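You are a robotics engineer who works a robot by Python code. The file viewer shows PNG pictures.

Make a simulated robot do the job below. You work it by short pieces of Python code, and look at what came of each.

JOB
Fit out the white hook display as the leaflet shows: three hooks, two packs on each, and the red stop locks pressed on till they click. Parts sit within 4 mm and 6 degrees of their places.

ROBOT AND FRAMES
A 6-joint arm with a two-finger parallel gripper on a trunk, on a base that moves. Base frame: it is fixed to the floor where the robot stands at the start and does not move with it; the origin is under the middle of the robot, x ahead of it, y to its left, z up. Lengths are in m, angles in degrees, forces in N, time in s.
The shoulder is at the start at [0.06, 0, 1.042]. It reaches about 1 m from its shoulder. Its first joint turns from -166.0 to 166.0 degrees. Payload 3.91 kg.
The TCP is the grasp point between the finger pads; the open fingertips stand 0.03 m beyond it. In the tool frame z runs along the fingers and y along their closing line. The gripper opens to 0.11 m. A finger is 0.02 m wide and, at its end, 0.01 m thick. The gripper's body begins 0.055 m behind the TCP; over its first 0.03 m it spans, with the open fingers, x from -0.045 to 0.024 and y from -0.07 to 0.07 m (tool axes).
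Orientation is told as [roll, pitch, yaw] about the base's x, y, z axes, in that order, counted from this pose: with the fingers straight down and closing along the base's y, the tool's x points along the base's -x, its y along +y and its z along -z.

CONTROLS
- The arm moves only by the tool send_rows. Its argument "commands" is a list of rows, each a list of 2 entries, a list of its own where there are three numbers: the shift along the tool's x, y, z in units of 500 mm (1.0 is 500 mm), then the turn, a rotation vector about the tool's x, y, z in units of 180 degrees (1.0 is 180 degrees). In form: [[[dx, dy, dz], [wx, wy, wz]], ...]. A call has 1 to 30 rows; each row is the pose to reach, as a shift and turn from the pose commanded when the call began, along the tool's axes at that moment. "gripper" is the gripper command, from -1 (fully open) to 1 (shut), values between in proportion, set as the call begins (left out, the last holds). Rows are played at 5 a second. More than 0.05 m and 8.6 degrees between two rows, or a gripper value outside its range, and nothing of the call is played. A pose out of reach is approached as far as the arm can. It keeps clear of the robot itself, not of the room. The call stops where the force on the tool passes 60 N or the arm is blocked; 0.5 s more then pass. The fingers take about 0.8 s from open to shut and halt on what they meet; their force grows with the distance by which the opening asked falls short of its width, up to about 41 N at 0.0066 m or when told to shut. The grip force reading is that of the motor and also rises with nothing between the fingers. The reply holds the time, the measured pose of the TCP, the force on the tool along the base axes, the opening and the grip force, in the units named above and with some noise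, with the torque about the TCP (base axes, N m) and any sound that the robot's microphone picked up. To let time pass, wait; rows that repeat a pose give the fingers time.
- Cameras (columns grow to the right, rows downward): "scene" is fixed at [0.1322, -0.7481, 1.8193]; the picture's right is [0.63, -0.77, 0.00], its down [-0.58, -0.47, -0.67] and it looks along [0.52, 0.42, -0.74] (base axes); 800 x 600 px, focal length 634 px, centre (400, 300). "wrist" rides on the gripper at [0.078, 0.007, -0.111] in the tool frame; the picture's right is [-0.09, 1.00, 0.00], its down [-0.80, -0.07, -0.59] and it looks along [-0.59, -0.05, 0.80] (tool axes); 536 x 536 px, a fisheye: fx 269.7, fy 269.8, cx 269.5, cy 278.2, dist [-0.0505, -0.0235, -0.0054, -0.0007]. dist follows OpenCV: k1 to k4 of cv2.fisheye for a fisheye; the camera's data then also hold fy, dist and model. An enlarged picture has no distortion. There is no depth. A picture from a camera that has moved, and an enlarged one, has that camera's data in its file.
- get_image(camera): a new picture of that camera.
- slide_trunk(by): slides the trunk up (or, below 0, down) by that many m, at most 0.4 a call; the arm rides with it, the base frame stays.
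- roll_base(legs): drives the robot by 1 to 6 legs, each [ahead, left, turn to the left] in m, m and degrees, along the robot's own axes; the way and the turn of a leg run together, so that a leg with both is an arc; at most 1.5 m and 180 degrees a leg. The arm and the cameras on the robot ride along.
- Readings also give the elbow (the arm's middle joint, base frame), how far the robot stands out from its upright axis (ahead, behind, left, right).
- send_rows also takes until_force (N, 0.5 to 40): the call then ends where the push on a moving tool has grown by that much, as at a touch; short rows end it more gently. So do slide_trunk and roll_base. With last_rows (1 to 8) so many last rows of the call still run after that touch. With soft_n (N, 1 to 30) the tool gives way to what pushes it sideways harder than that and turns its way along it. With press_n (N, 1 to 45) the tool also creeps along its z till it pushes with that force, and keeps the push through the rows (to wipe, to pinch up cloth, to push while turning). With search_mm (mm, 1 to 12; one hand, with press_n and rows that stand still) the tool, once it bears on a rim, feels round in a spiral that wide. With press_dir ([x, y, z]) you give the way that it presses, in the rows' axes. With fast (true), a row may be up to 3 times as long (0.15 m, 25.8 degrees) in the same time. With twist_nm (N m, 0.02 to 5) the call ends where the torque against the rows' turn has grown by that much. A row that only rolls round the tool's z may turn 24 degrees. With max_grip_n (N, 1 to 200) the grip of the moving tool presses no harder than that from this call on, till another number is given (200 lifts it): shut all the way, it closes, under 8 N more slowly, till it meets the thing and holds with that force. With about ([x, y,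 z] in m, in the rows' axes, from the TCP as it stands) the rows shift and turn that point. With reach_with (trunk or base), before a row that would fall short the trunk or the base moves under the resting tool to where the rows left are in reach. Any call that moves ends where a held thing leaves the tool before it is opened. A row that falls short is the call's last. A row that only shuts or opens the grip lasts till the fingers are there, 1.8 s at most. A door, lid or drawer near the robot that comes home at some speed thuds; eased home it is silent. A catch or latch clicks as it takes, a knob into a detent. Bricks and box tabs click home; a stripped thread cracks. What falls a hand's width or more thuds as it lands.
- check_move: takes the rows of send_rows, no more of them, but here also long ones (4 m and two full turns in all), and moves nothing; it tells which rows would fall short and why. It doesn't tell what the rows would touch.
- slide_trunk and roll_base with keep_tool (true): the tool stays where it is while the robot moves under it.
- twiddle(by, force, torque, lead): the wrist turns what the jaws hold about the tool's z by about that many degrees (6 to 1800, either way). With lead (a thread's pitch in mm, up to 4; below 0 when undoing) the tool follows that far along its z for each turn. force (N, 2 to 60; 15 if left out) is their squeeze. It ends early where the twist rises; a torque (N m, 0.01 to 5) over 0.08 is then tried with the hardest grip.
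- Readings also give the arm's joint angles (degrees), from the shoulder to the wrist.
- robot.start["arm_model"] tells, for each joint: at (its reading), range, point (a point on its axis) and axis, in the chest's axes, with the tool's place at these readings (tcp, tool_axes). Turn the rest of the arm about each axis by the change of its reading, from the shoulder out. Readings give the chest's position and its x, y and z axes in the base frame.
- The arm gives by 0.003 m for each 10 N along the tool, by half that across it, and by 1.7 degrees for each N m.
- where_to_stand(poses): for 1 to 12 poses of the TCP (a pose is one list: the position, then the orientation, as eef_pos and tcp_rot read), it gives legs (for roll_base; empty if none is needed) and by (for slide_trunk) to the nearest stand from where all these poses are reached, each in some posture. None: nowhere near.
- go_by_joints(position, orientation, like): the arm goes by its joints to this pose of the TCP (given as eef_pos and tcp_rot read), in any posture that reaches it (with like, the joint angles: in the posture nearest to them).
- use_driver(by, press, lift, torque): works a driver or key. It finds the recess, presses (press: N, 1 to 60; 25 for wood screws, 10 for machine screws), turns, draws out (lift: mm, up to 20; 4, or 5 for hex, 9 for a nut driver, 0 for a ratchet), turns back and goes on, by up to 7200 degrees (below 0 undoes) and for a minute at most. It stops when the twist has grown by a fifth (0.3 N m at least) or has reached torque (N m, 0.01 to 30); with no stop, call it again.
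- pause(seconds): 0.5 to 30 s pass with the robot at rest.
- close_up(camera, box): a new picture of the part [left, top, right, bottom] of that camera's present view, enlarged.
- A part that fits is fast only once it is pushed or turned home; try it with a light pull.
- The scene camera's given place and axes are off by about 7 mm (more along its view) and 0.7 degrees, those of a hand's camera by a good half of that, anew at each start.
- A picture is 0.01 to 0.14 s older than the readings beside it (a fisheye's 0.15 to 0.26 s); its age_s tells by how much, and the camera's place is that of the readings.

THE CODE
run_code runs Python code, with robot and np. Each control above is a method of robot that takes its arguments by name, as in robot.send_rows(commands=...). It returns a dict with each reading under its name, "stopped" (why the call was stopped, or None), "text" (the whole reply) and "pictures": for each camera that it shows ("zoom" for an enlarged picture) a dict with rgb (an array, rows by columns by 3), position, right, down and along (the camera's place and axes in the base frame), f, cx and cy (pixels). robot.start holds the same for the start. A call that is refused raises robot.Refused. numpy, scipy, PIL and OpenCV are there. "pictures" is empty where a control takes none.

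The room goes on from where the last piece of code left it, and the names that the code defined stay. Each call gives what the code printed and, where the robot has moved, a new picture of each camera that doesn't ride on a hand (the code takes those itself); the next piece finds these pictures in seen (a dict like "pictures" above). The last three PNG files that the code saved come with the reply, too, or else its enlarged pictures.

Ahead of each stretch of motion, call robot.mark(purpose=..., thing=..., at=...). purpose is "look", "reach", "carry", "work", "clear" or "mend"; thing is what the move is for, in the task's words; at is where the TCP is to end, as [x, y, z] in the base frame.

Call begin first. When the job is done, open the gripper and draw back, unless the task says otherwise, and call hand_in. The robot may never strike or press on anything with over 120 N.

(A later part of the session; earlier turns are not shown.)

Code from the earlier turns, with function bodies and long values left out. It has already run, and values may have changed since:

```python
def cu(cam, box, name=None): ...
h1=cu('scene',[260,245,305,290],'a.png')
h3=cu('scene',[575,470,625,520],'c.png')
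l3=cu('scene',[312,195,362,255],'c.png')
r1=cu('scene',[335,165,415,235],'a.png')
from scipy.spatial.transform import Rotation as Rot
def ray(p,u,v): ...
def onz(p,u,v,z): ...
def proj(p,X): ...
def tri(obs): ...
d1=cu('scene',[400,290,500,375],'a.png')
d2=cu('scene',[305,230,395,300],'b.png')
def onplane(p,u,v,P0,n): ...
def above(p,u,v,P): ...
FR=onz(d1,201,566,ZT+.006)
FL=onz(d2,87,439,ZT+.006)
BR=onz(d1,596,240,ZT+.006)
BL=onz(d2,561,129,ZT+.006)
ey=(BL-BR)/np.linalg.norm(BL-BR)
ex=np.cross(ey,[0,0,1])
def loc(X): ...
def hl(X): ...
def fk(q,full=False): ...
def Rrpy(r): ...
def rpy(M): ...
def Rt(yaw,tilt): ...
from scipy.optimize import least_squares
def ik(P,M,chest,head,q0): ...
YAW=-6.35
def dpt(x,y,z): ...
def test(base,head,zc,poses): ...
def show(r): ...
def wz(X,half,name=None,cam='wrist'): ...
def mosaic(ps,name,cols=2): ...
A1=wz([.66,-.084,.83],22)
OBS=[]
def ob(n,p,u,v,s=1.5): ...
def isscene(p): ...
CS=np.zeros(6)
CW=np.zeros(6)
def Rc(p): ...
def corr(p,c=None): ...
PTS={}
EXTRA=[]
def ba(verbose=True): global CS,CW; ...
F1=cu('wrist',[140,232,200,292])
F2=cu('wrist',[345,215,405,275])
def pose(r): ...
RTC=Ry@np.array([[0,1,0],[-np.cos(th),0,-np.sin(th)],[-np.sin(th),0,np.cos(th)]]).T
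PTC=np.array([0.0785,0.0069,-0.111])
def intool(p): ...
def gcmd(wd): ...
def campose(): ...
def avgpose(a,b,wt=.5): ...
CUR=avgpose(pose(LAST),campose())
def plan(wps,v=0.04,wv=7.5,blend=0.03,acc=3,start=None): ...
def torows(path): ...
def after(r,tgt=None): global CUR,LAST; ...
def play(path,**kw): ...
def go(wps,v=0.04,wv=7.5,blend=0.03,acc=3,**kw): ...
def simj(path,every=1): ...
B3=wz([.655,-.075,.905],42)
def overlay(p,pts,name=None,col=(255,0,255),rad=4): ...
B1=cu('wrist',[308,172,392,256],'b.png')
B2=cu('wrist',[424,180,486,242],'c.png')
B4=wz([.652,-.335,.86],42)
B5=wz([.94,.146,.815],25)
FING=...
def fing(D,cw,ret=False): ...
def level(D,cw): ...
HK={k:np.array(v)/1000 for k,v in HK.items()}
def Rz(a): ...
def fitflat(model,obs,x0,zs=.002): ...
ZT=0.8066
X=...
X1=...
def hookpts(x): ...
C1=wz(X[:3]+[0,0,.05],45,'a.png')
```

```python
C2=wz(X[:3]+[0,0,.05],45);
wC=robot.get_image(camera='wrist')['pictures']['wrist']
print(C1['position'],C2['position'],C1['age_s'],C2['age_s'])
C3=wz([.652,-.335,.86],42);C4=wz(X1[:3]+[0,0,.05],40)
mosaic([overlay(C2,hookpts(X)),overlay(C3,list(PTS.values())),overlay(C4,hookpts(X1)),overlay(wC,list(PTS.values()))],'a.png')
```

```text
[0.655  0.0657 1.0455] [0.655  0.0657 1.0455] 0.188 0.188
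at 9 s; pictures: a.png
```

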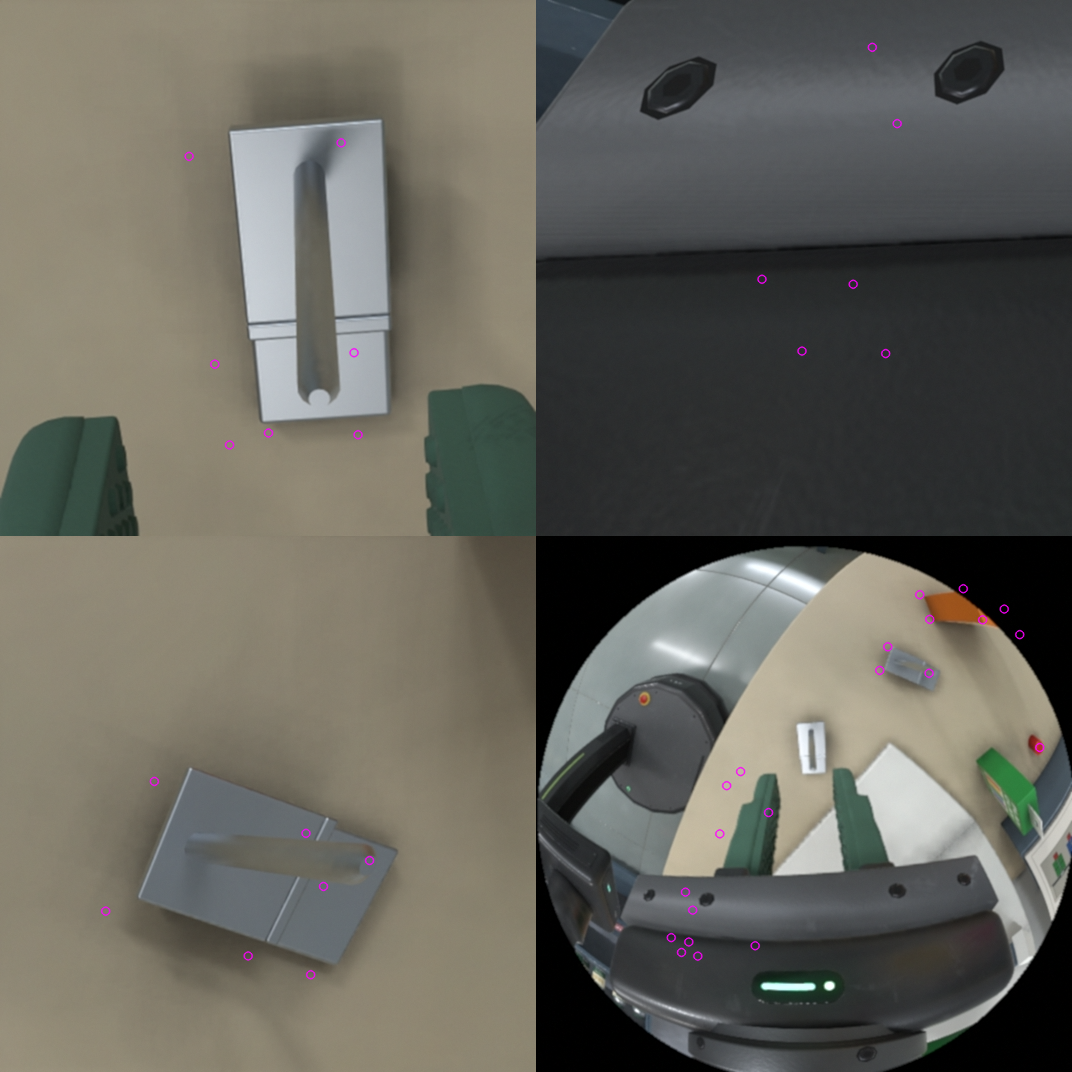

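```python
r=robot.pause(seconds=0.5);show(r);print(campose()[0],rpy(campose()[1]))
C2=wz(X[:3]+[0,0,.05],45);C4=wz(X1[:3]+[0,0,.05],40);C5=wz(PTS['L3'],25)
wC=robot.get_image(camera='wrist')['pictures']['wrist']
mosaic([overlay(C2,hookpts(X)),overlay(C5,list(PTS.values())),overlay(C4,hookpts(X1)),overlay(wC,list(PTS.values()))],'a.png')
```

```text
{'stopped': None, 'time': 9.1, 'eef_pos': [0.6905, -0.0059, 0.9355], 'tcp_rot': [0.0, 0.1, -58.0], 'ft_force': [-0.1, 0.2, 0.5], 'ft_torque': [-0.02, 0.01, 0.0], 'opening': 0.0302, 'finger_force': 0.0, 'joint angles': [-61.9, 48.1, 0.0, 72.3, 0.1, 59.5, 119.4]}
  >> ['mean force: [0.06, -0.09, -0.09]']
[ 0.6904 -0.0046  0.9344] [  0.1115   0.1709 -58.0415]
at 9 s; pictures: scene, a.png
```

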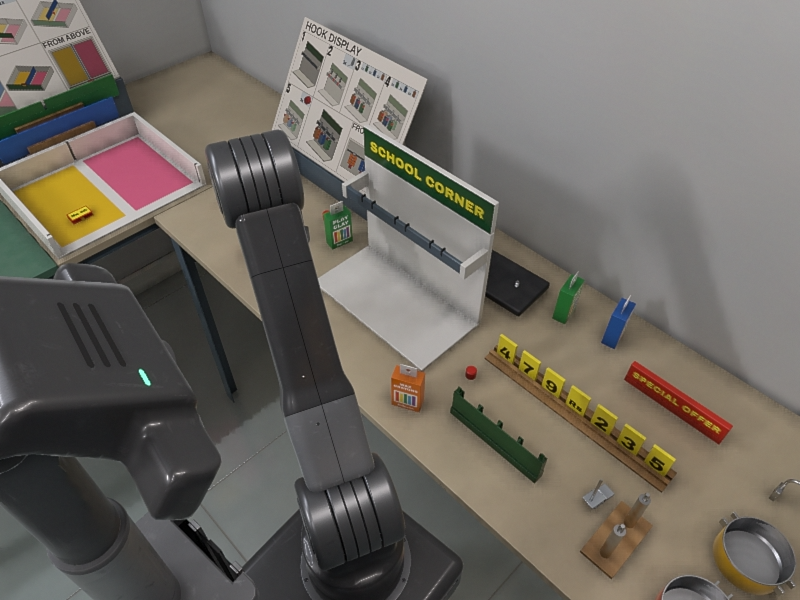

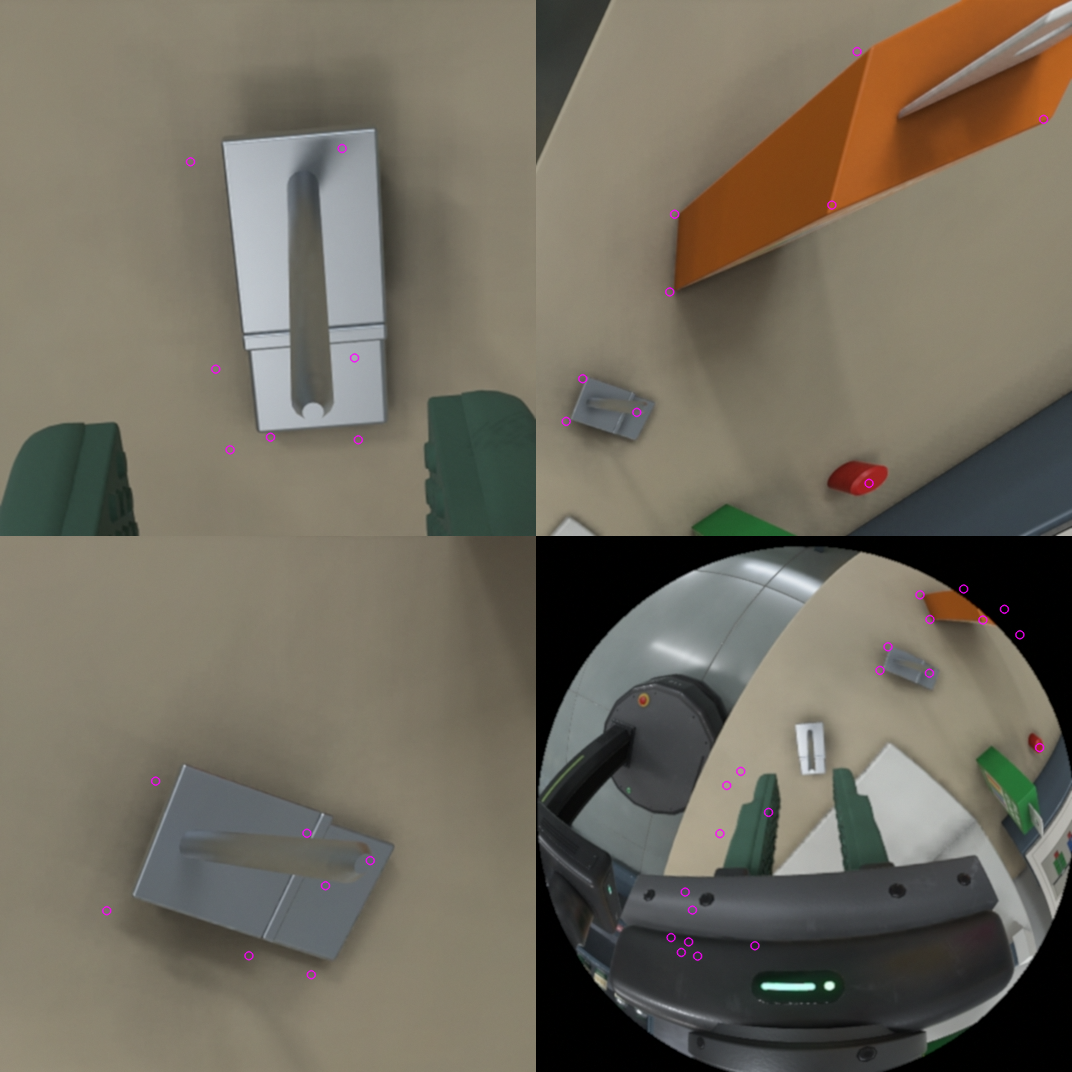

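```python
LAST=r;CUR=avgpose(CUR,avgpose(pose(r),campose()),.6)
VS={}
def ba(verbose=True):
    global CS,CW
    names=sorted({o[0] for o in OBS if sum(1 for k in OBS if k[0]==o[0])>1})
    O=[o for o in OBS if o[0] in names]
    views=sorted({tuple(o[1]['position']) for o in O if not isscene(o[1])})
    vs=np.array([VS.get(v,[.0007]*3+[.002]*3) for v in views])
    X0=np.array([tri([(corr(o[1]),o[2],o[3]) for o in O if o[0]==n])[0] for n in names])
    nv=len(views);RC=np.array([Rc(o[1]) for o in O]);PC=np.array([o[1]['position'] for o in O])
    K=np.array([-1 if isscene(o[1]) else views.index(tuple(o[1]['position'])) for o in O]);I=np.array([names.index(o[0]) for o in O])
    Ff=np.array([o[1]['f'] for o in O]);UV=np.array([[o[2]-o[1]['cx'],o[3]-o[1]['cy']] for o in O]);SG=np.array([o[4] for o in O])
    def res(x,detail=False):
        cs,cw=x[:6],x[6:12];V=x[12:12+6*nv].reshape(-1,6);X=x[12+6*nv:].reshape(-1,3)
        cc=np.vstack([cw+V,cs]);RR=Rot.from_rotvec(cc[:,3:]).as_matrix()
        c=np.einsum('nji,nj->ni',RR[K],np.einsum('nji,nj->ni',RC,X[I]-PC)-cc[K,:3])
        out=(Ff[:,None]*c[:,:2]/c[:,2:]-UV)/SG[:,None]
        if detail: return out
        D=dict(zip(names,X))
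        return np.concatenate([out.ravel(),cs/np.r_[.005,.005,.008,[.008]*3],cw/np.r_[.003,.003,.004,[.005]*3],(V/vs).ravel()]+[np.atleast_1d(e(D,cw)) for e in EXTRA])
    s=least_squares(res,np.r_[CS,CW,np.zeros(6*nv),X0.ravel()],x_scale=1e-3,loss='soft_l1',f_scale=2)
    CS,CW=s.x[:6].copy(),s.x[6:12].copy();X=s.x[12+6*nv:].reshape(-1,3)
    sd=np.sqrt(np.diag(np.linalg.inv(s.jac.T@s.jac)))
    PTS.update(zip(names,X))
    print('CS',CS*1000,'\nCW',CW*1000,'sd',sd[6:12]*1000,'cost',s.cost)
    for v,d in zip(views,s.x[12:12+6*nv].reshape(-1,6)): print(' view',np.array(v),np.round(d*1000,1))
    for n,x,d in zip(names,X,sd[12+6*nv:].reshape(-1,3)):
        if verbose is True or (verbose and any(n.startswith(k) for k in verbose)): print(n,x,np.round(d*1000,1))
    for o,e in zip(O,res(s.x,True)):
        if np.linalg.norm(e)>2.5: print('  big',o[0],isscene(o[1]),o[2],o[3],e*o[4])
VS[tuple(A1['position'])]=[.004]*3+[.004]*3;VS[tuple(B1['position'])]=[.003]*3+[.005]*3
for k,a_,b_ in [('b',(257,136),(223,141)),('a',(361,212),(376,129)),('wl',(216,371),(386,337)),('wr',(121,306),(245,349)),('tr',(38,374),(258,430)),('tl',(127,432),(386,421)),('tip',(442,427),(313,410))]:
    ob('Hn'+k,B1,*a_);ob('Hn'+k,C2,*b_)
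ob('H1a',C4,184,765-536);ob('H1b',C4,133,895-536);ob('H1tip',C4,366,864-536,3)
ob('o1a',C5,678-536,215,2);ob('o1b',C5,676-536,292,2);ob('o1T0',C5,871-536,47,6);ob('o1T1',C5,832-536,211,6);ob('L3',C5,866-536,479,3)
ba(['H','o2a','o1a','L']);print(fing(None,CW,True),fing(None,CW).round(1))
```

```text
CS [-1.79   -7.3204 -6.6442  1.1017 -0.6006 -1.6816] 
CW [-0.8351 -2.533   3.2946 -1.9351  2.3554  1.1667] sd [0.3791 1.6475 2.2492 2.3538 2.2024 1.515 ] cost 22.69603141116513
 view [0.1651 0.2811 1.3122] [ 0.1  0.  -0.  -0.1  0.6 -0. ]
 view [ 0.4644 -0.1997  1.3108] [ 0.5  2.   1.3 -0.9 -0.8  0.6]
 view [ 0.5837 -0.0405  1.0515] [ 3.1 -0.6  3.5  0.8 -0.7  0.5]
 view [0.6547 0.0653 1.0456] [-0.3  0.1  0.1 -0.5  0.1 -0.1]
H1a [0.7149 0.1037 0.816 ] [1.  0.9 3.2]
H1b [0.72   0.0808 0.8154] [1.  0.9 3.2]
H1tip [0.7251 0.0939 0.8909] [1.1 0.9 3.1]
H2a [ 0.6544 -0.0611  0.8161] [1.  1.1 3.3]
H2b [ 0.6467 -0.0823  0.8154] [1.2 1.2 3.5]
H2t [ 0.6988 -0.1013  0.805 ] [1.3 1.3 3.5]
H2tip [ 0.6577 -0.0743  0.8904] [1.2 1.3 3.4]
Hna [0.699  0.011  0.8161] [1.  0.9 3.2]
Hnb [ 0.6792 -0.0015  0.8155] [0.9 0.9 3.2]
Hntip [ 0.6931 -0.0021  0.8913] [0.9 0.9 3. ]
Hntl [ 0.7288 -0.0367  0.8043] [1.1 1.  3.3]
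Hntr [ 0.7085 -0.0481  0.8061] [1.  1.1 3.3]
Hnwl [ 0.7177 -0.0185  0.8147] [1.  1.  3.3]
Hnwr [ 0.6972 -0.0304  0.8167] [1.  1.  3.3]
L2 [ 0.784  -0.3933  0.8213] [1.8 2.1 3.3]
L3 [0.9454 0.1512 0.8214] [2.2 1.5 3.3]
o1a [0.717  0.1817 0.8015] [1.1 1.2 3.3]
o2a [ 0.6332 -0.316   0.8014] [1.3 1.8 3.3]
[0.0097 0.0008 0.0267] [ 0.2 -0.6 -0.2 -0.   0.4  0.2 -0.1 -0.2  0.   0.   0.2 -0.1  0.   0.4
  0.1 -0.  -0.1 -0.  -0.1  0.6 -0.3]
at 9 s; pictures: none, as the robot has not moved
```

```python
ZT=0.8012
def rel(p):
    q=dict(p);q['position']=CUR[0]+CUR[1]@PTC;q['right'],q['down'],q['along']=(CUR[1]@RTC).T;return q
X=fitflat(HK,[(rel(C2),dict(b=(223,141),a=(376,129),wl=(386,337),wr=(245,349),tr=(258,430),tl=(386,421),tip=(313,410)))],(.69,0,-50),zs=.0003)
def grip(wd,n=1,**kw):
    return after(robot.send_rows(commands=[[[0,0,0],[0,0,0]]]*n,gripper=gcmd(wd),**kw),CUR)
HG=0.072
robot.mark(purpose='reach',thing='hook',at=[X[0],X[1],ZT+HG])
go([([X[0],X[1],.915],Rt(X[3],0)),([X[0],X[1],ZT+HG],None)],v=.015)
grip(0)
G1=cu('wrist',[232,188,316,272],'a.png')
```

```text
fit [  0.6931  -0.0021   0.8021 -58.0856] res [ 1.9  3.  -2.3  1.7 -2.7  0.9  1.9  0.   0.8 -0.1 -1.1 -1.1  1.1 -4.
  3. ]
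  dev mm [-1.2 -0.8  1.4] deg [-0.04  0.08  0.07]
{'stopped': None, 'time': 11.0, 'eef_pos': [0.6925, -0.0035, 0.8749], 'tcp_rot': [-0.1, 0.0, -58.0], 'ft_force': [0.9, 0.4, -0.4], 'ft_torque': [0.0, 0.01, -0.02], 'opening': 0.0302, 'finger_force': 0.1, 'joint angles': [-61.7, 53.8, 0.0, 72.9, 0.1, 53.2, 119.2]}
  >> ["joints allow a turn about the tool's z of: [50.0, -290.0]"]
  dev mm [-0.1 -0.8  0.9] deg [-0.06  0.03 -0.24]
{'stopped': None, 'time': 11.9, 'eef_pos': [0.6926, -0.0039, 0.8748], 'tcp_rot': [-0.1, 0.0, -58.3], 'ft_force': [-0.9, 0.0, 0.2], 'ft_torque': [0.01, 0.03, 0.03], 'opening': 0.0038, 'finger_force': 41.1, 'joint angles': [-61.7, 53.8, 0.0, 72.8, 0.1, 53.3, 119.5]}
  >> ['mean force: [-0.08, 0.12, 0.24]', "joints allow a turn about the tool's z of: [50.0, -290.0]"]
at 12 s; pictures: scene, a.png
```

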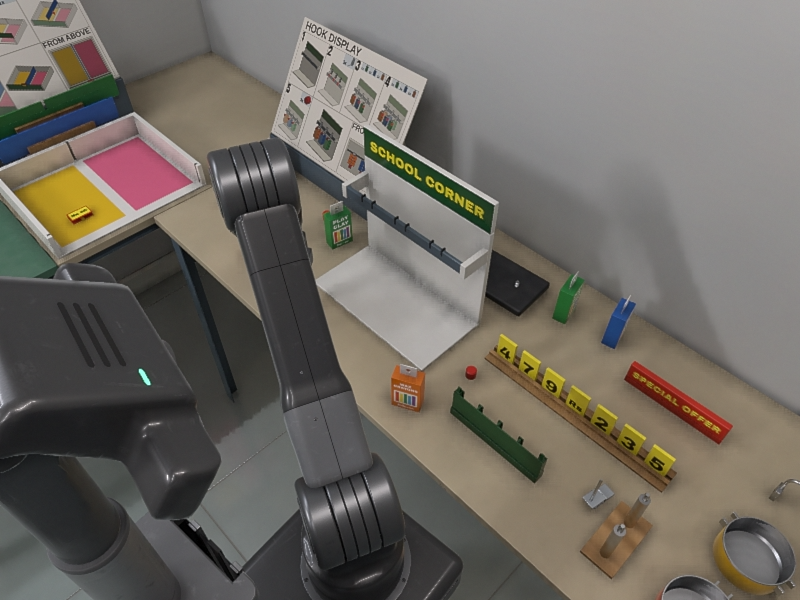

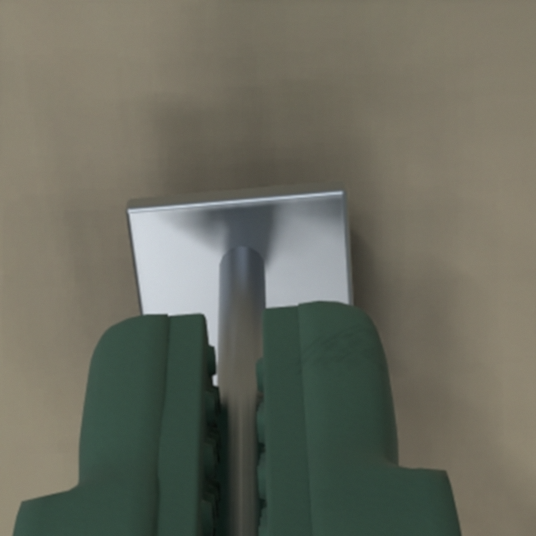

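```python
def T_(p): return corr(intool(p),CW)
zp=CUR[0][2]-ZT-.0149
a_=onz(T_(G1),345,191,zp);b_=onz(T_(G1),126,208,zp);print('inhand',a_,b_,np.linalg.norm(a_-b_),np.degrees(np.arctan2((a_-b_)[0],(a_-b_)[1])))
def dispframe():
    global BR,BL,FR,FL,ex,ey,YAW
    FR=onz(corr(d1),201,566,ZT+.006);FL=onz(corr(d2),87,439,ZT+.006);BR=onz(corr(d1),596,240,ZT+.006);BL=onz(corr(d2),561,129,ZT+.006)
    ey=(BL-BR)/np.linalg.norm(BL-BR); ex=np.cross(ey,[0,0,1]);YAW=np.degrees(np.arctan2(ex[1],ex[0]));print(BR,YAW,np.linalg.norm(BL-BR))
dispframe()
W=np.linalg.norm(BL-BR)
for n,uv in dict(brk_in_front_top=(151,183),rail_ch=(158,192),rail_topf=(161,184),rail_topb=(176,175),rail_bot=(164,267),brk_bot=(158,284),brk_in_back_top=(344,69)).items(): print(n,loc(onplane(corr(r1),*uv,dpt(0,W-.012,0),ey)))
R3=cu('scene',[385,210,420,240],'a.png')
R4=cu('scene',[358,193,390,221],'b.png')
R5=cu('scene',[420,233,455,263],'c.png')
```

```text
inhand [0.0067 0.0118 0.0582] [ 0.0068 -0.0121  0.0582] 0.02385459231264415 -0.31897781614457144
[ 0.8977 -0.3311  0.8072] -6.332090910988615 0.3391561687538569
brk_in_front_top [-0.0641  0.3272  0.2196]
rail_ch [-0.0621  0.3272  0.2158]
rail_topf [-0.061   0.3272  0.2176]
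rail_topb [-0.0563  0.3272  0.2177]
rail_bot [-0.0621  0.3272  0.1931]
brk_bot [-0.0643  0.3272  0.1891]
brk_in_back_top [-0.0014  0.3272  0.2204]
at 12 s; pictures: a.png, b.png, c.png
```

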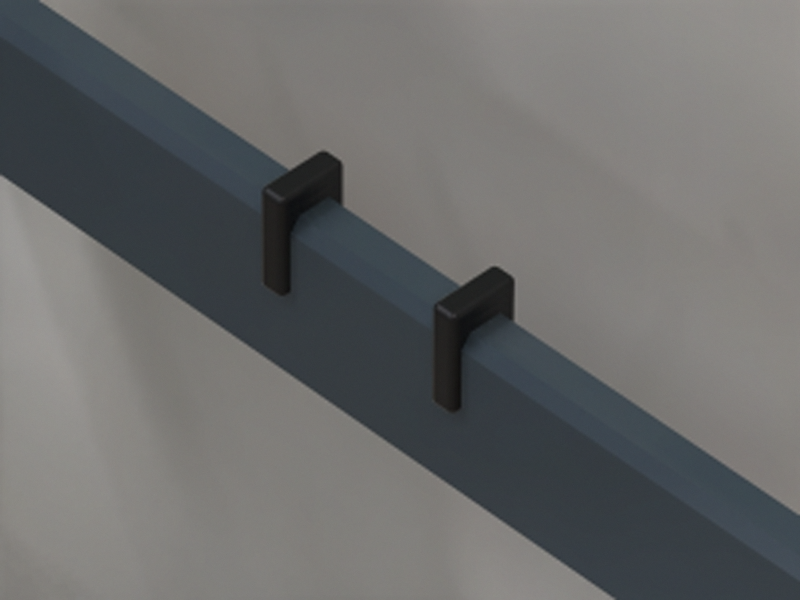

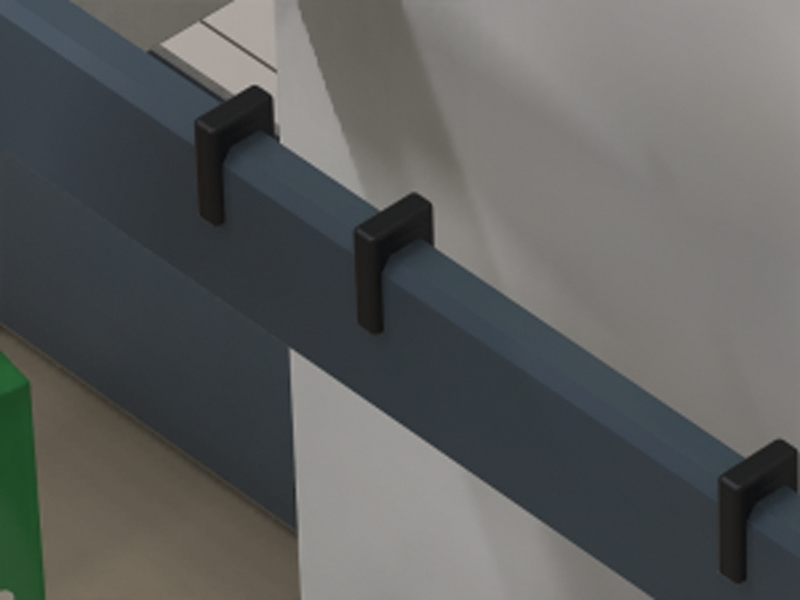

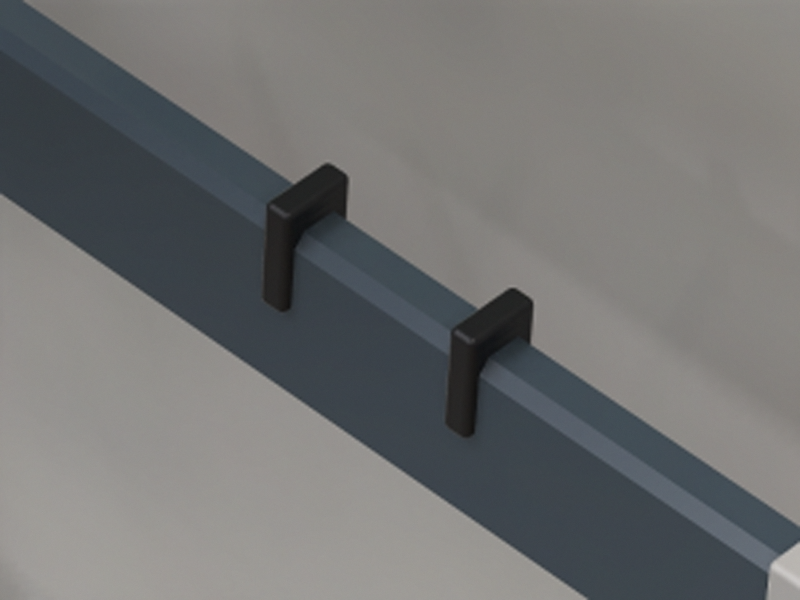

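```python
for p,js,tops,bots in [(R4,[(225,160),(383,268)],[(206,126),(365,234)],[(212,221),(371,330)]),(R3,[(291,230),(462,347)],[(272,195),(444,312)],[(277,291),(448,408)]),(R5,[(295,246),(478,371)],[(277,210),(461,336)],[(277,307),(460,433)])]:
    for j,t,b in zip(js,tops,bots):
        J=onplane(corr(p),*j,dpt(-.062,0,0),ex)
        print(loc(J),loc(onplane(corr(p),*t,J+ey*.0015,ey)),loc(onplane(corr(p),*b,J+ey*.0015,ey)))
```

```text
[-0.062   0.2773  0.2161] [-0.0636  0.2788  0.2216] [-0.0634  0.2788  0.2063]
[-0.062   0.2479  0.2159] [-0.0634  0.2494  0.2213] [-0.0631  0.2494  0.2057]
[-0.062   0.1826  0.2153] [-0.0637  0.1841  0.221 ] [-0.063   0.1841  0.2052]
[-0.062   0.153   0.2151] [-0.0636  0.1545  0.2208] [-0.0628  0.1545  0.2049]
[-0.062   0.0875  0.215 ] [-0.0638  0.089   0.2209] [-0.063   0.089   0.2048]
[-0.062   0.0581  0.2148] [-0.0637  0.0596  0.2205] [-0.0627  0.0596  0.2043]
at 12 s; pictures: none, as the robot has not moved
```

```python
SL=[0.2641,0.1693,0.0743];RTOP=.2172;RX=-.058
MH=Rt(YAW,90)
HD=CUR[0][2]-ZT;PINX=-.001
def seat(i): return dpt(RX-(HD-.0075),SL[i],RTOP-.0239+PINX)
UP=np.array([0,0,1.])
path=plan([(CUR[0]+UP*.06,None),(seat(1)-ex*.05+UP*.04,MH),(seat(1)-ex*.012+UP*.034,MH)])
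simj(path,2);print(robot.check_move(commands=torows(path))['text'])
```

```text
0 [ 0.692 -0.003  0.881] [-62.  53.   0.  73.   0.  54. 120.] 1 0.0
2 [ 0.693 -0.005  0.928] [-62.  49.   0.  72.  -1.  59. 120.] 3 0.0
4 [ 0.7   -0.024  0.949] [-65.  47.   0.  77. -16.  58. 125.] 8 0.0
6 [ 0.708 -0.044  0.964] [-67.  45.   0.  84. -33.  58. 132.] 8 0.0
8 [ 0.715 -0.065  0.978] [-68.  44.   0.  91. -50.  58. 140.] 9 0.0
10 [ 0.723 -0.086  0.993] [-68.  44.   0.  98. -68.  61. 148.] 9 0.0
12 [ 0.73  -0.107  1.008] [-67.  44.   0. 105. -85.  67. 155.] 8 0.0
14 [ 0.738 -0.128  1.022] [ -64.   45.    0.  111. -101.   75.  161.] 8 0.0
16 [ 0.756 -0.145  1.031] [ -58.   47.    0.  114. -115.   82.  163.] 6 0.0
18 [ 0.782 -0.148  1.028] [ -54.   48.    0.  112. -118.   81.  163.] 1 0.0
max step 9
every row is in reach
at 12 s; pictures: scene
```

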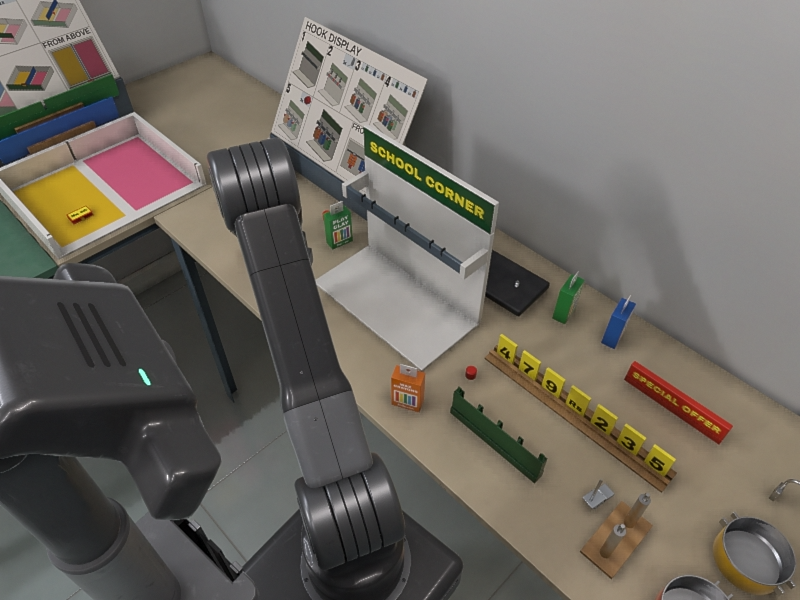

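```python
def settle():
    global CUR,LAST
    r=robot.pause(seconds=0.5);LAST=r;m=avgpose(pose(r),campose());print('  settle',np.round((m[0]-CUR[0])*1000,1),r.get('mean force'));CUR=avgpose(CUR,m,.45)
    for l in r['text'].split('\n'):
        if 'sound' in l or 'heard' in l: print(l)
robot.mark(purpose='carry',thing='hook',at=seat(1).tolist())
play(path);settle()
wD=robot.get_image(camera='wrist')['pictures']['wrist']
RIBS=[dpt(-.0635,s+d,z) for s in SL for d in (-.0148,.0148) for z in (.2052,.221)]
D1=cu('wrist',[227,160,321,254])
D2=wz(dpt(-.0635,SL[0],.21),36);D3=wz(dpt(-.0635,SL[2],.21),36)
mosaic([overlay(D1,RIBS),overlay(wD,RIBS,rad=2),overlay(D2,RIBS),overlay(D3,RIBS)],'a.png')
D4=wz(dpt(-.07,SL[1],.225),24,'b.png',cam='scene')
```

```text
dev mm [-1.   1.6 -0.4] deg [ 0.09  0.2  -0.35]
{'stopped': None, 'time': 16.0, 'eef_pos': [0.7811, -0.1465, 1.0275], 'tcp_rot': [10.7, -89.8, -17.4], 'ft_force': [0.0, 0.7, -1.1], 'ft_torque': [0.01, 0.01, 0.02], 'opening': 0.0038, 'finger_force': 40.9, 'joint angles': [-54.6, 48.4, 0.0, 112.2, -117.8, 80.5, 163.0]}
  >> ["joints allow a turn about the tool's z of: [10.0, -330.0]"]
  settle [-0.8  0.8 -0.5] [-0.06, 0.38, -0.49]
at 17 s; pictures: scene, a.png, b.png
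```

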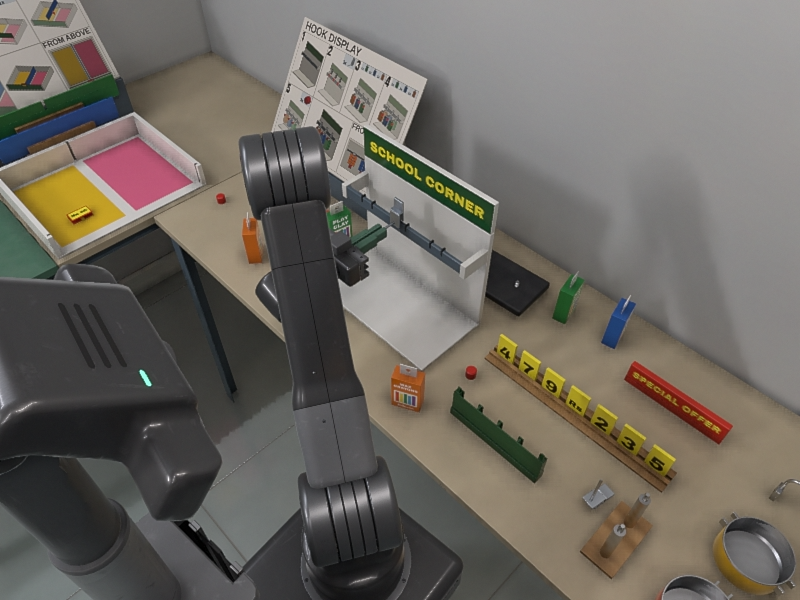

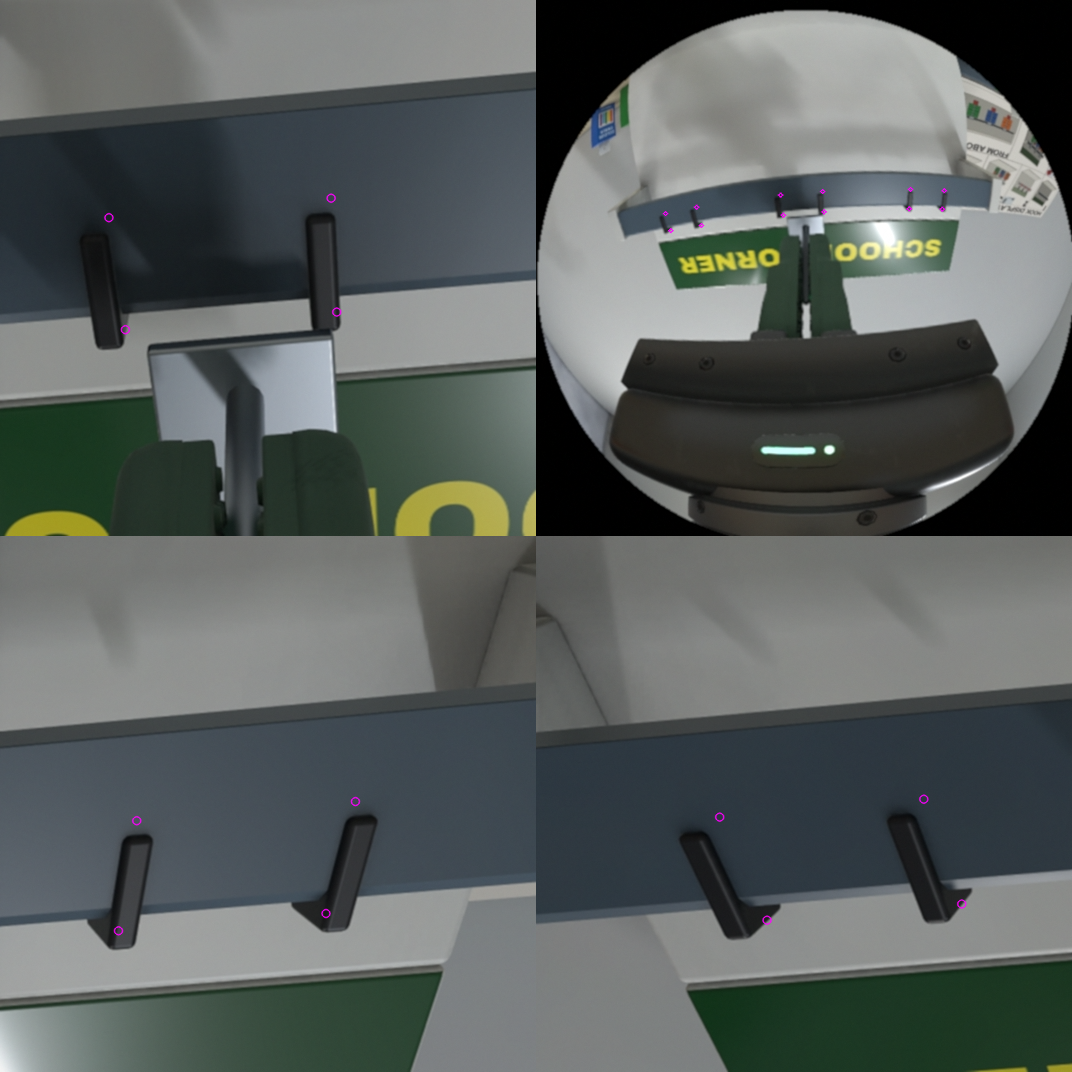

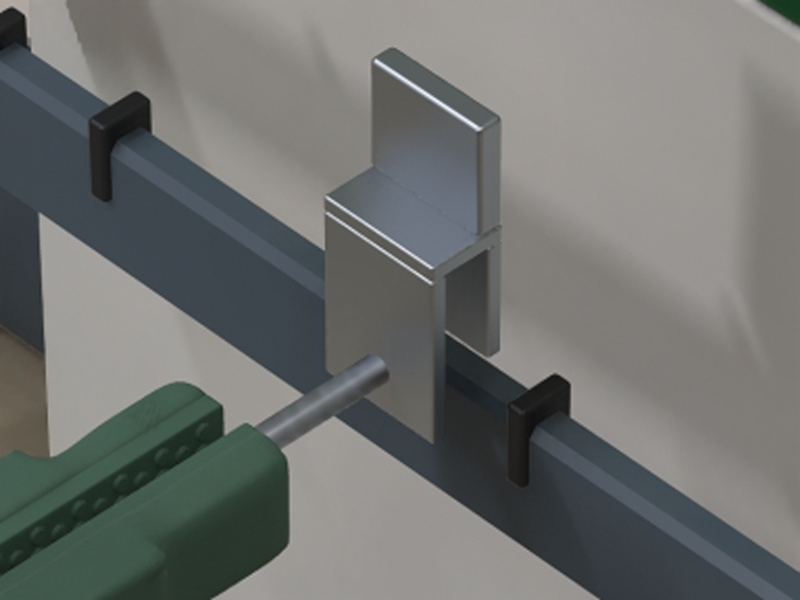

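```python
for n,ps,st,sb,pw,wt,wb in [('R0p',R4,(206,126),(212,222),D2,(337,394),(363,282)),('R0m',R4,(365,234),(370,331),D2,(122,411),(138,302)),
  ('R1p',R3,(272,195),(275,291),D1,(326,330),(321,216)),('R1m',R3,(444,312),(445,408),D1,(108,348),(94,237)),
  ('R2p',R5,(277,210),(275,307),D3,(400,386),(365,281)),('R2m',R5,(461,336),(458,433),D3,(201,402),(156,298))]:
    ob(n+'t',ps,*st,2);ob(n+'b',ps,*sb,2);ob(n+'t',pw,*wt,2);ob(n+'b',pw,*wb,2)
ob('Ka',D1,333,335,2);ob('Kb',D1,149,350,2);ob('Ka',D4,326,371,2);ob('Kb',D4,436,443,2)
ba(['R','K','Hntip','o1a','o2a']);fx=fing(None,CW,True);print(fx)
for s_,uv in [(1,(223,403)),(-1,(249,423))]: print(proj(corr(D4),CUR[0]+CUR[1]@[-fx[0],s_*(.0019+fx[1]),fx[2]]),uv)
Km=(PTS['Ka']+PTS['Kb'])/2;Rm=(PTS['R1pt']+PTS['R1mt'])/2
print('plate - ribtop',(Km-Rm)@np.array([ex,ey,UP]).T, 'in tool',CUR[1].T@(Km-CUR[0]), 'roll',np.degrees((PTS['Ka']-PTS['Kb'])[2]/.023))
d=PTS['R0pt']+PTS['R0pb']-PTS['R2mt']-PTS['R2mb'];print(np.degrees(np.arctan2(d[1],d[0]))-90,d/2)
LF=cu('wrist',[422,80,480,140],'a.png')
```

```text
CS [-1.6434 -5.6092 -3.5996  1.1183 -1.1031 -2.7773] 
CW [-0.7889 -4.3374  5.7742 -1.7079  2.1479  0.4055] sd [0.3555 0.7162 0.7451 2.3265 2.0666 1.4418] cost 26.50179808141022
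 view [0.1651 0.2811 1.3122] [ 0.1  0.   0.  -0.1  0.6 -0. ]
 view [ 0.4644 -0.1997  1.3108] [ 0.8  2.   1.3 -1.2 -0.1  0.3]
 view [ 0.5837 -0.0405  1.0515] [ 3.2 -0.7  3.3  0.8 -0.1  0.3]
 view [0.6547 0.0653 1.0456] [-0.4 -0.1 -0.1 -0.3  0.3 -0.4]
 view [ 0.6701 -0.1261  0.9476] [-0.1 -0.1  0.2  0.1 -0.7 -0.7]
Hntip [ 0.6928 -0.0018  0.8885] [0.8 0.7 1.2]
Ka [ 0.8405 -0.1409  1.018 ] [1.1 0.8 0.8]
Kb [ 0.8384 -0.1645  1.0181] [1.1 0.8 0.8]
R0mb [ 0.8594 -0.078   1.0068] [1.2 0.8 0.8]
R0mt [ 0.8594 -0.0777  1.0222] [1.2 0.8 0.8]
R0pb [ 0.8629 -0.0484  1.0068] [1.2 0.9 0.8]
R0pt [ 0.8627 -0.0482  1.0222] [1.2 0.9 0.8]
R1mb [ 0.8488 -0.1721  1.0068] [1.2 0.8 0.8]
R1mt [ 0.8484 -0.1722  1.0222] [1.2 0.8 0.9]
R1pb [ 0.8522 -0.1427  1.0067] [1.2 0.8 0.8]
R1pt [ 0.8518 -0.1427  1.0222] [1.1 0.8 0.8]
R2mb [ 0.8384 -0.2662  1.0066] [1.2 1.  0.9]
R2mt [ 0.8379 -0.2662  1.0221] [1.2 1.  1. ]
R2pb [ 0.8417 -0.2368  1.0067] [1.2 0.9 0.9]
R2pt [ 0.8412 -0.2369  1.0222] [1.2 0.9 0.9]
o1a [0.7164 0.1818 0.7987] [1.  1.2 1.5]
o2a [ 0.6333 -0.3156  0.7986] [1.3 1.3 1.5]
[0.0097 0.0008 0.0298]
[229.9786 396.3076] (223, 403)
[254.5039 413.4155] (249, 423)
plate - ribtop [-0.0111  0.0035 -0.0041] in tool [0.0089 0.0006 0.0591] roll -0.32600350039200243
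-6.458092762216111 [0.0247 0.2179 0.0001]
at 17 s; pictures: a.png
```

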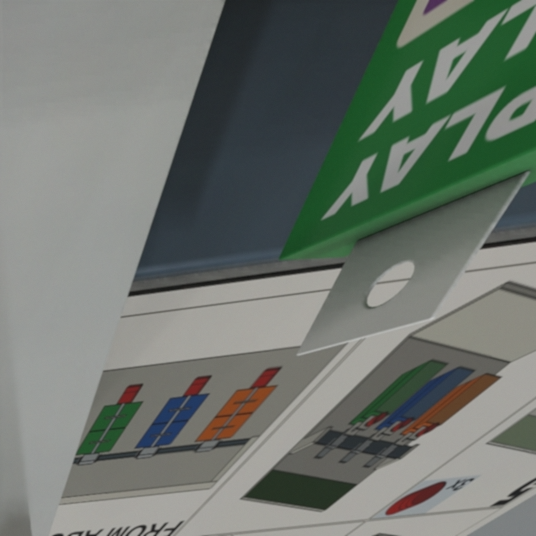

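```python
ZT=0.7988
P1=CUR[0]+ex*.0091-ey*.0035
robot.mark(purpose='carry',thing='hook',at=(P1-UP*.0315).tolist())
r=go([(P1,MH),(P1-UP*.032,MH)],v=.005,blend=.004,acc=3,until_force=4)
E1=wz(dpt(-.07,SL[1],.215),24,'a.png',cam='scene')
```

```text
dev mm [-0.5 -0.8 -0.2] deg [ 0.11  0.07 -0.28]
{'stopped': None, 'time': 19.4, 'eef_pos': [0.7893, -0.1519, 0.995], 'tcp_rot': [36.1, -89.9, -42.8], 'ft_force': [-0.7, 0.9, 0.6], 'ft_torque': [0.0, -0.06, 0.0], 'opening': 0.0038, 'finger_force': 40.9, 'joint angles': [-52.9, 52.9, 0.0, 111.5, -120.1, 82.0, 166.7]}
  >> ["joints allow a turn about the tool's z of: [0.0, -330.0]"]
at 19 s; pictures: scene, a.png
```

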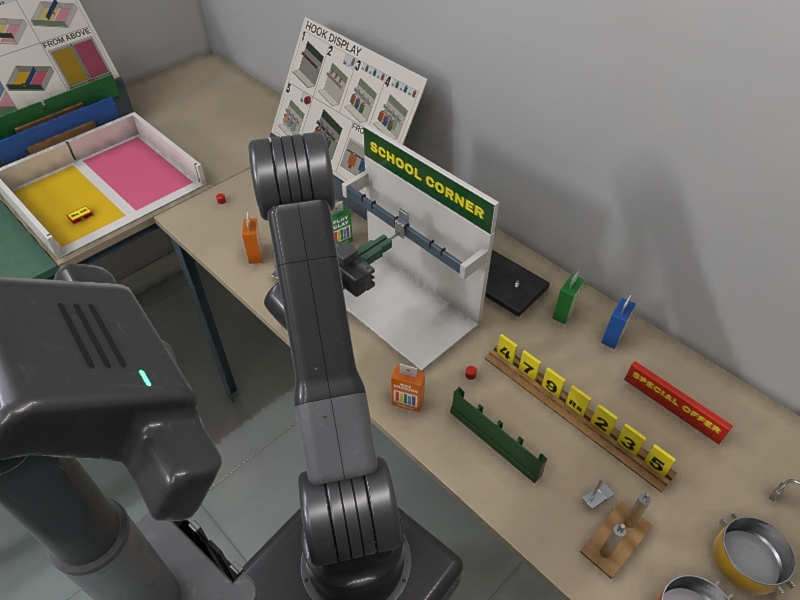

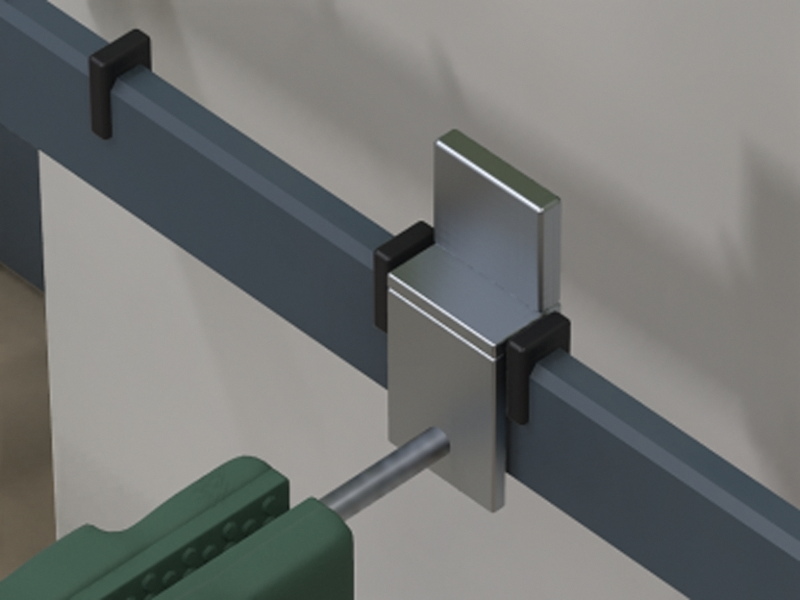

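```python
RB=[(PTS['R%dpt'%i]+PTS['R%dmt'%i])/2 for i in range(3)]
YAW=-6.45;ex=Rz(YAW)[:,0];ey=Rz(YAW)[:,1];MH=Rt(YAW,90);EE=np.array([ex,ey,UP]).T
def lc(X,i): return np.round((X-RB[i])@EE*1000,1)
print([lc(onplane(corr(E1),*uv,RB[1]-ex*.002,ex),1) for uv in [(389,290),(495,359),(389,441),(494,512)]])
robot.mark(purpose='work',thing='hook',at=(CUR[0]-UP*.001).tolist())
r=go([(CUR[0]-UP*.002,None)],v=.0007,acc=1,until_force=4)
E1=wz(dpt(-.07,SL[1],.215),24,'a.png',cam='scene')
```

```text
[array([-2. , 11.2, -3.4]), array([ -2. , -12.3,  -2.7]), array([ -2. ,  11.4, -34.8]), array([ -2. , -12.3, -34.3])]
{'stopped': "stopped in row 4: the force on the tool changed by as much as was asked; the commanded pose now lies on the row's line, as far along as the tool got", 'time': 20.8, 'eef_pos': [0.7893, -0.1521, 0.9947], 'tcp_rot': [164.1, -89.7, -170.3], 'ft_force': [-1.6, 0.9, 0.0], 'ft_torque': [0.05, -0.05, 0.06], 'opening': 0.0038, 'finger_force': 41.4, 'joint angles': [-52.8, 53.1, 0.0, 111.6, -120.4, 82.3, 167.0]}
  >> ["joints allow a turn about the tool's z of: [0.0, -340.0]", "stopped in row 4: the force on the tool changed by as much as was asked; the commanded pose now lies on the row's line, as far along as the tool got"]
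at 21 s; pictures: scene, a.png
```

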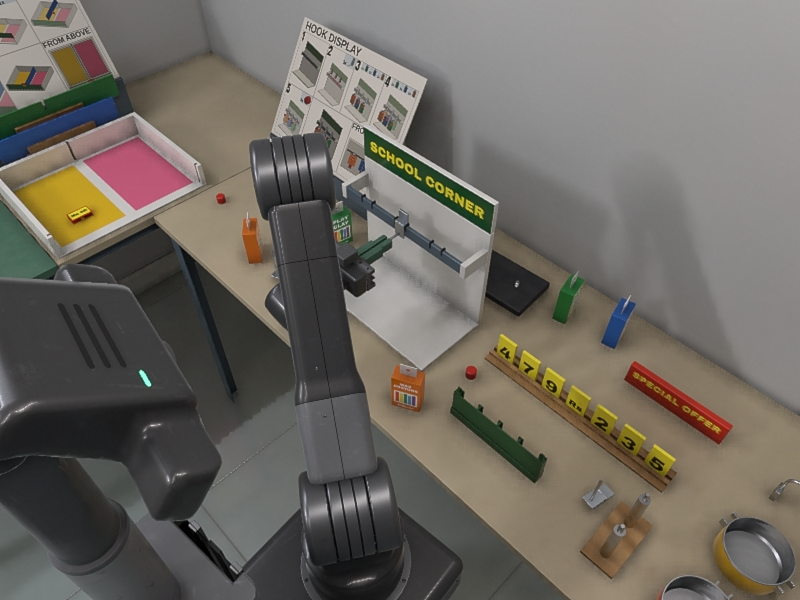

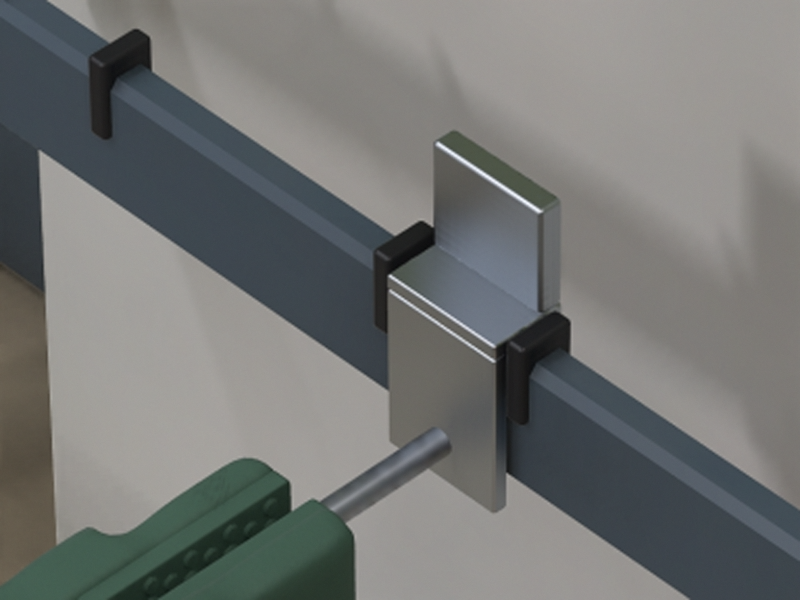

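```python
SEAT1=CUR[0].copy()
robot.mark(purpose='clear',thing='hook',at=(CUR[0]-ex*.07).tolist())
grip(.03)
X1=np.r_[PTS['H1tip'][:2],ZT,12.3];print(X1)
path=plan([(CUR[0]-ex*.075,MH),([X1[0],X1[1],.97],Rt(X1[3],0)),([X1[0],X1[1],.933],None)],blend=.025)
simj(path,4)
robot.mark(purpose='reach',thing='hook',at=[X1[0],X1[1],ZT+.074])
play(path);settle()
C1=wz(X1[:3]+[0,0,.05],45);mosaic([C1,overlay(C1,hookpts(X1))],'a.png')
E2=wz(dpt(-.1,SL[1],.205),27,'b.png',cam='scene')
```

```text
dev mm [ 1.  -0.9 -1.5] deg [-0.08  0.08 -0.06]
{'stopped': None, 'time': 21.8, 'eef_pos': [0.7914, -0.1538, 0.994], 'tcp_rot': [-176.5, -89.8, 170.1], 'ft_force': [-0.1, -0.2, 0.2], 'ft_torque': [-0.01, -0.01, 0.03], 'opening': 0.0298, 'finger_force': 0.0, 'joint angles': [-52.7, 53.2, 0.0, 111.6, -120.6, 82.4, 167.0]}
  >> ['mean force: [-0.52, 0.54, 0.73]', "joints allow a turn about the tool's z of: [0.0, -340.0]"]
[ 0.7246  0.0941  0.7988 12.3   ]
0 [ 0.784 -0.152  0.994] [ -54.   53.    0.  112. -120.   83.  167.] 1 0.0
4 [ 0.716 -0.117  0.991] [ -65.   48.    0.  114. -106.   74.  161.] 8 0.0
8 [ 0.719 -0.043  0.984] [-68.  43.   0. 100. -80.  48. 127.] 11 0.0
12 [0.722 0.03  0.976] [-67.  47.   0.  75. -29.  51.  76.] 12 0.0
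16 [0.725 0.094 0.957] [-63.  59.   0.  47.  -0.  74.  51.] 4 0.0
18 [0.725 0.094 0.933] [-63.  61.   0.  48.  -0.  72.  51.] 1 0.0
max step 14
  dev mm [ 1.3 -1.  -0.8] deg [-0.07 -0.14 -0.21]
{'stopped': None, 'time': 26.0, 'eef_pos': [0.7268, 0.0933, 0.9327], 'tcp_rot': [-0.1, -0.2, 12.1], 'ft_force': [0.6, 0.1, 0.5], 'ft_torque': [0.0, 0.0, -0.01], 'opening': 0.0298, 'finger_force': 0.0, 'joint angles': [-63.3, 60.2, 0.0, 48.0, -0.1, 71.6, 50.7]}
  >> ["joints allow a turn about the tool's z of: [120.0, -220.0]"]
  settle [ 0.6 -0.4 -0.3] [-0.2, -0.33, -0.12]
at 26 s; pictures: scene, a.png, b.png
```

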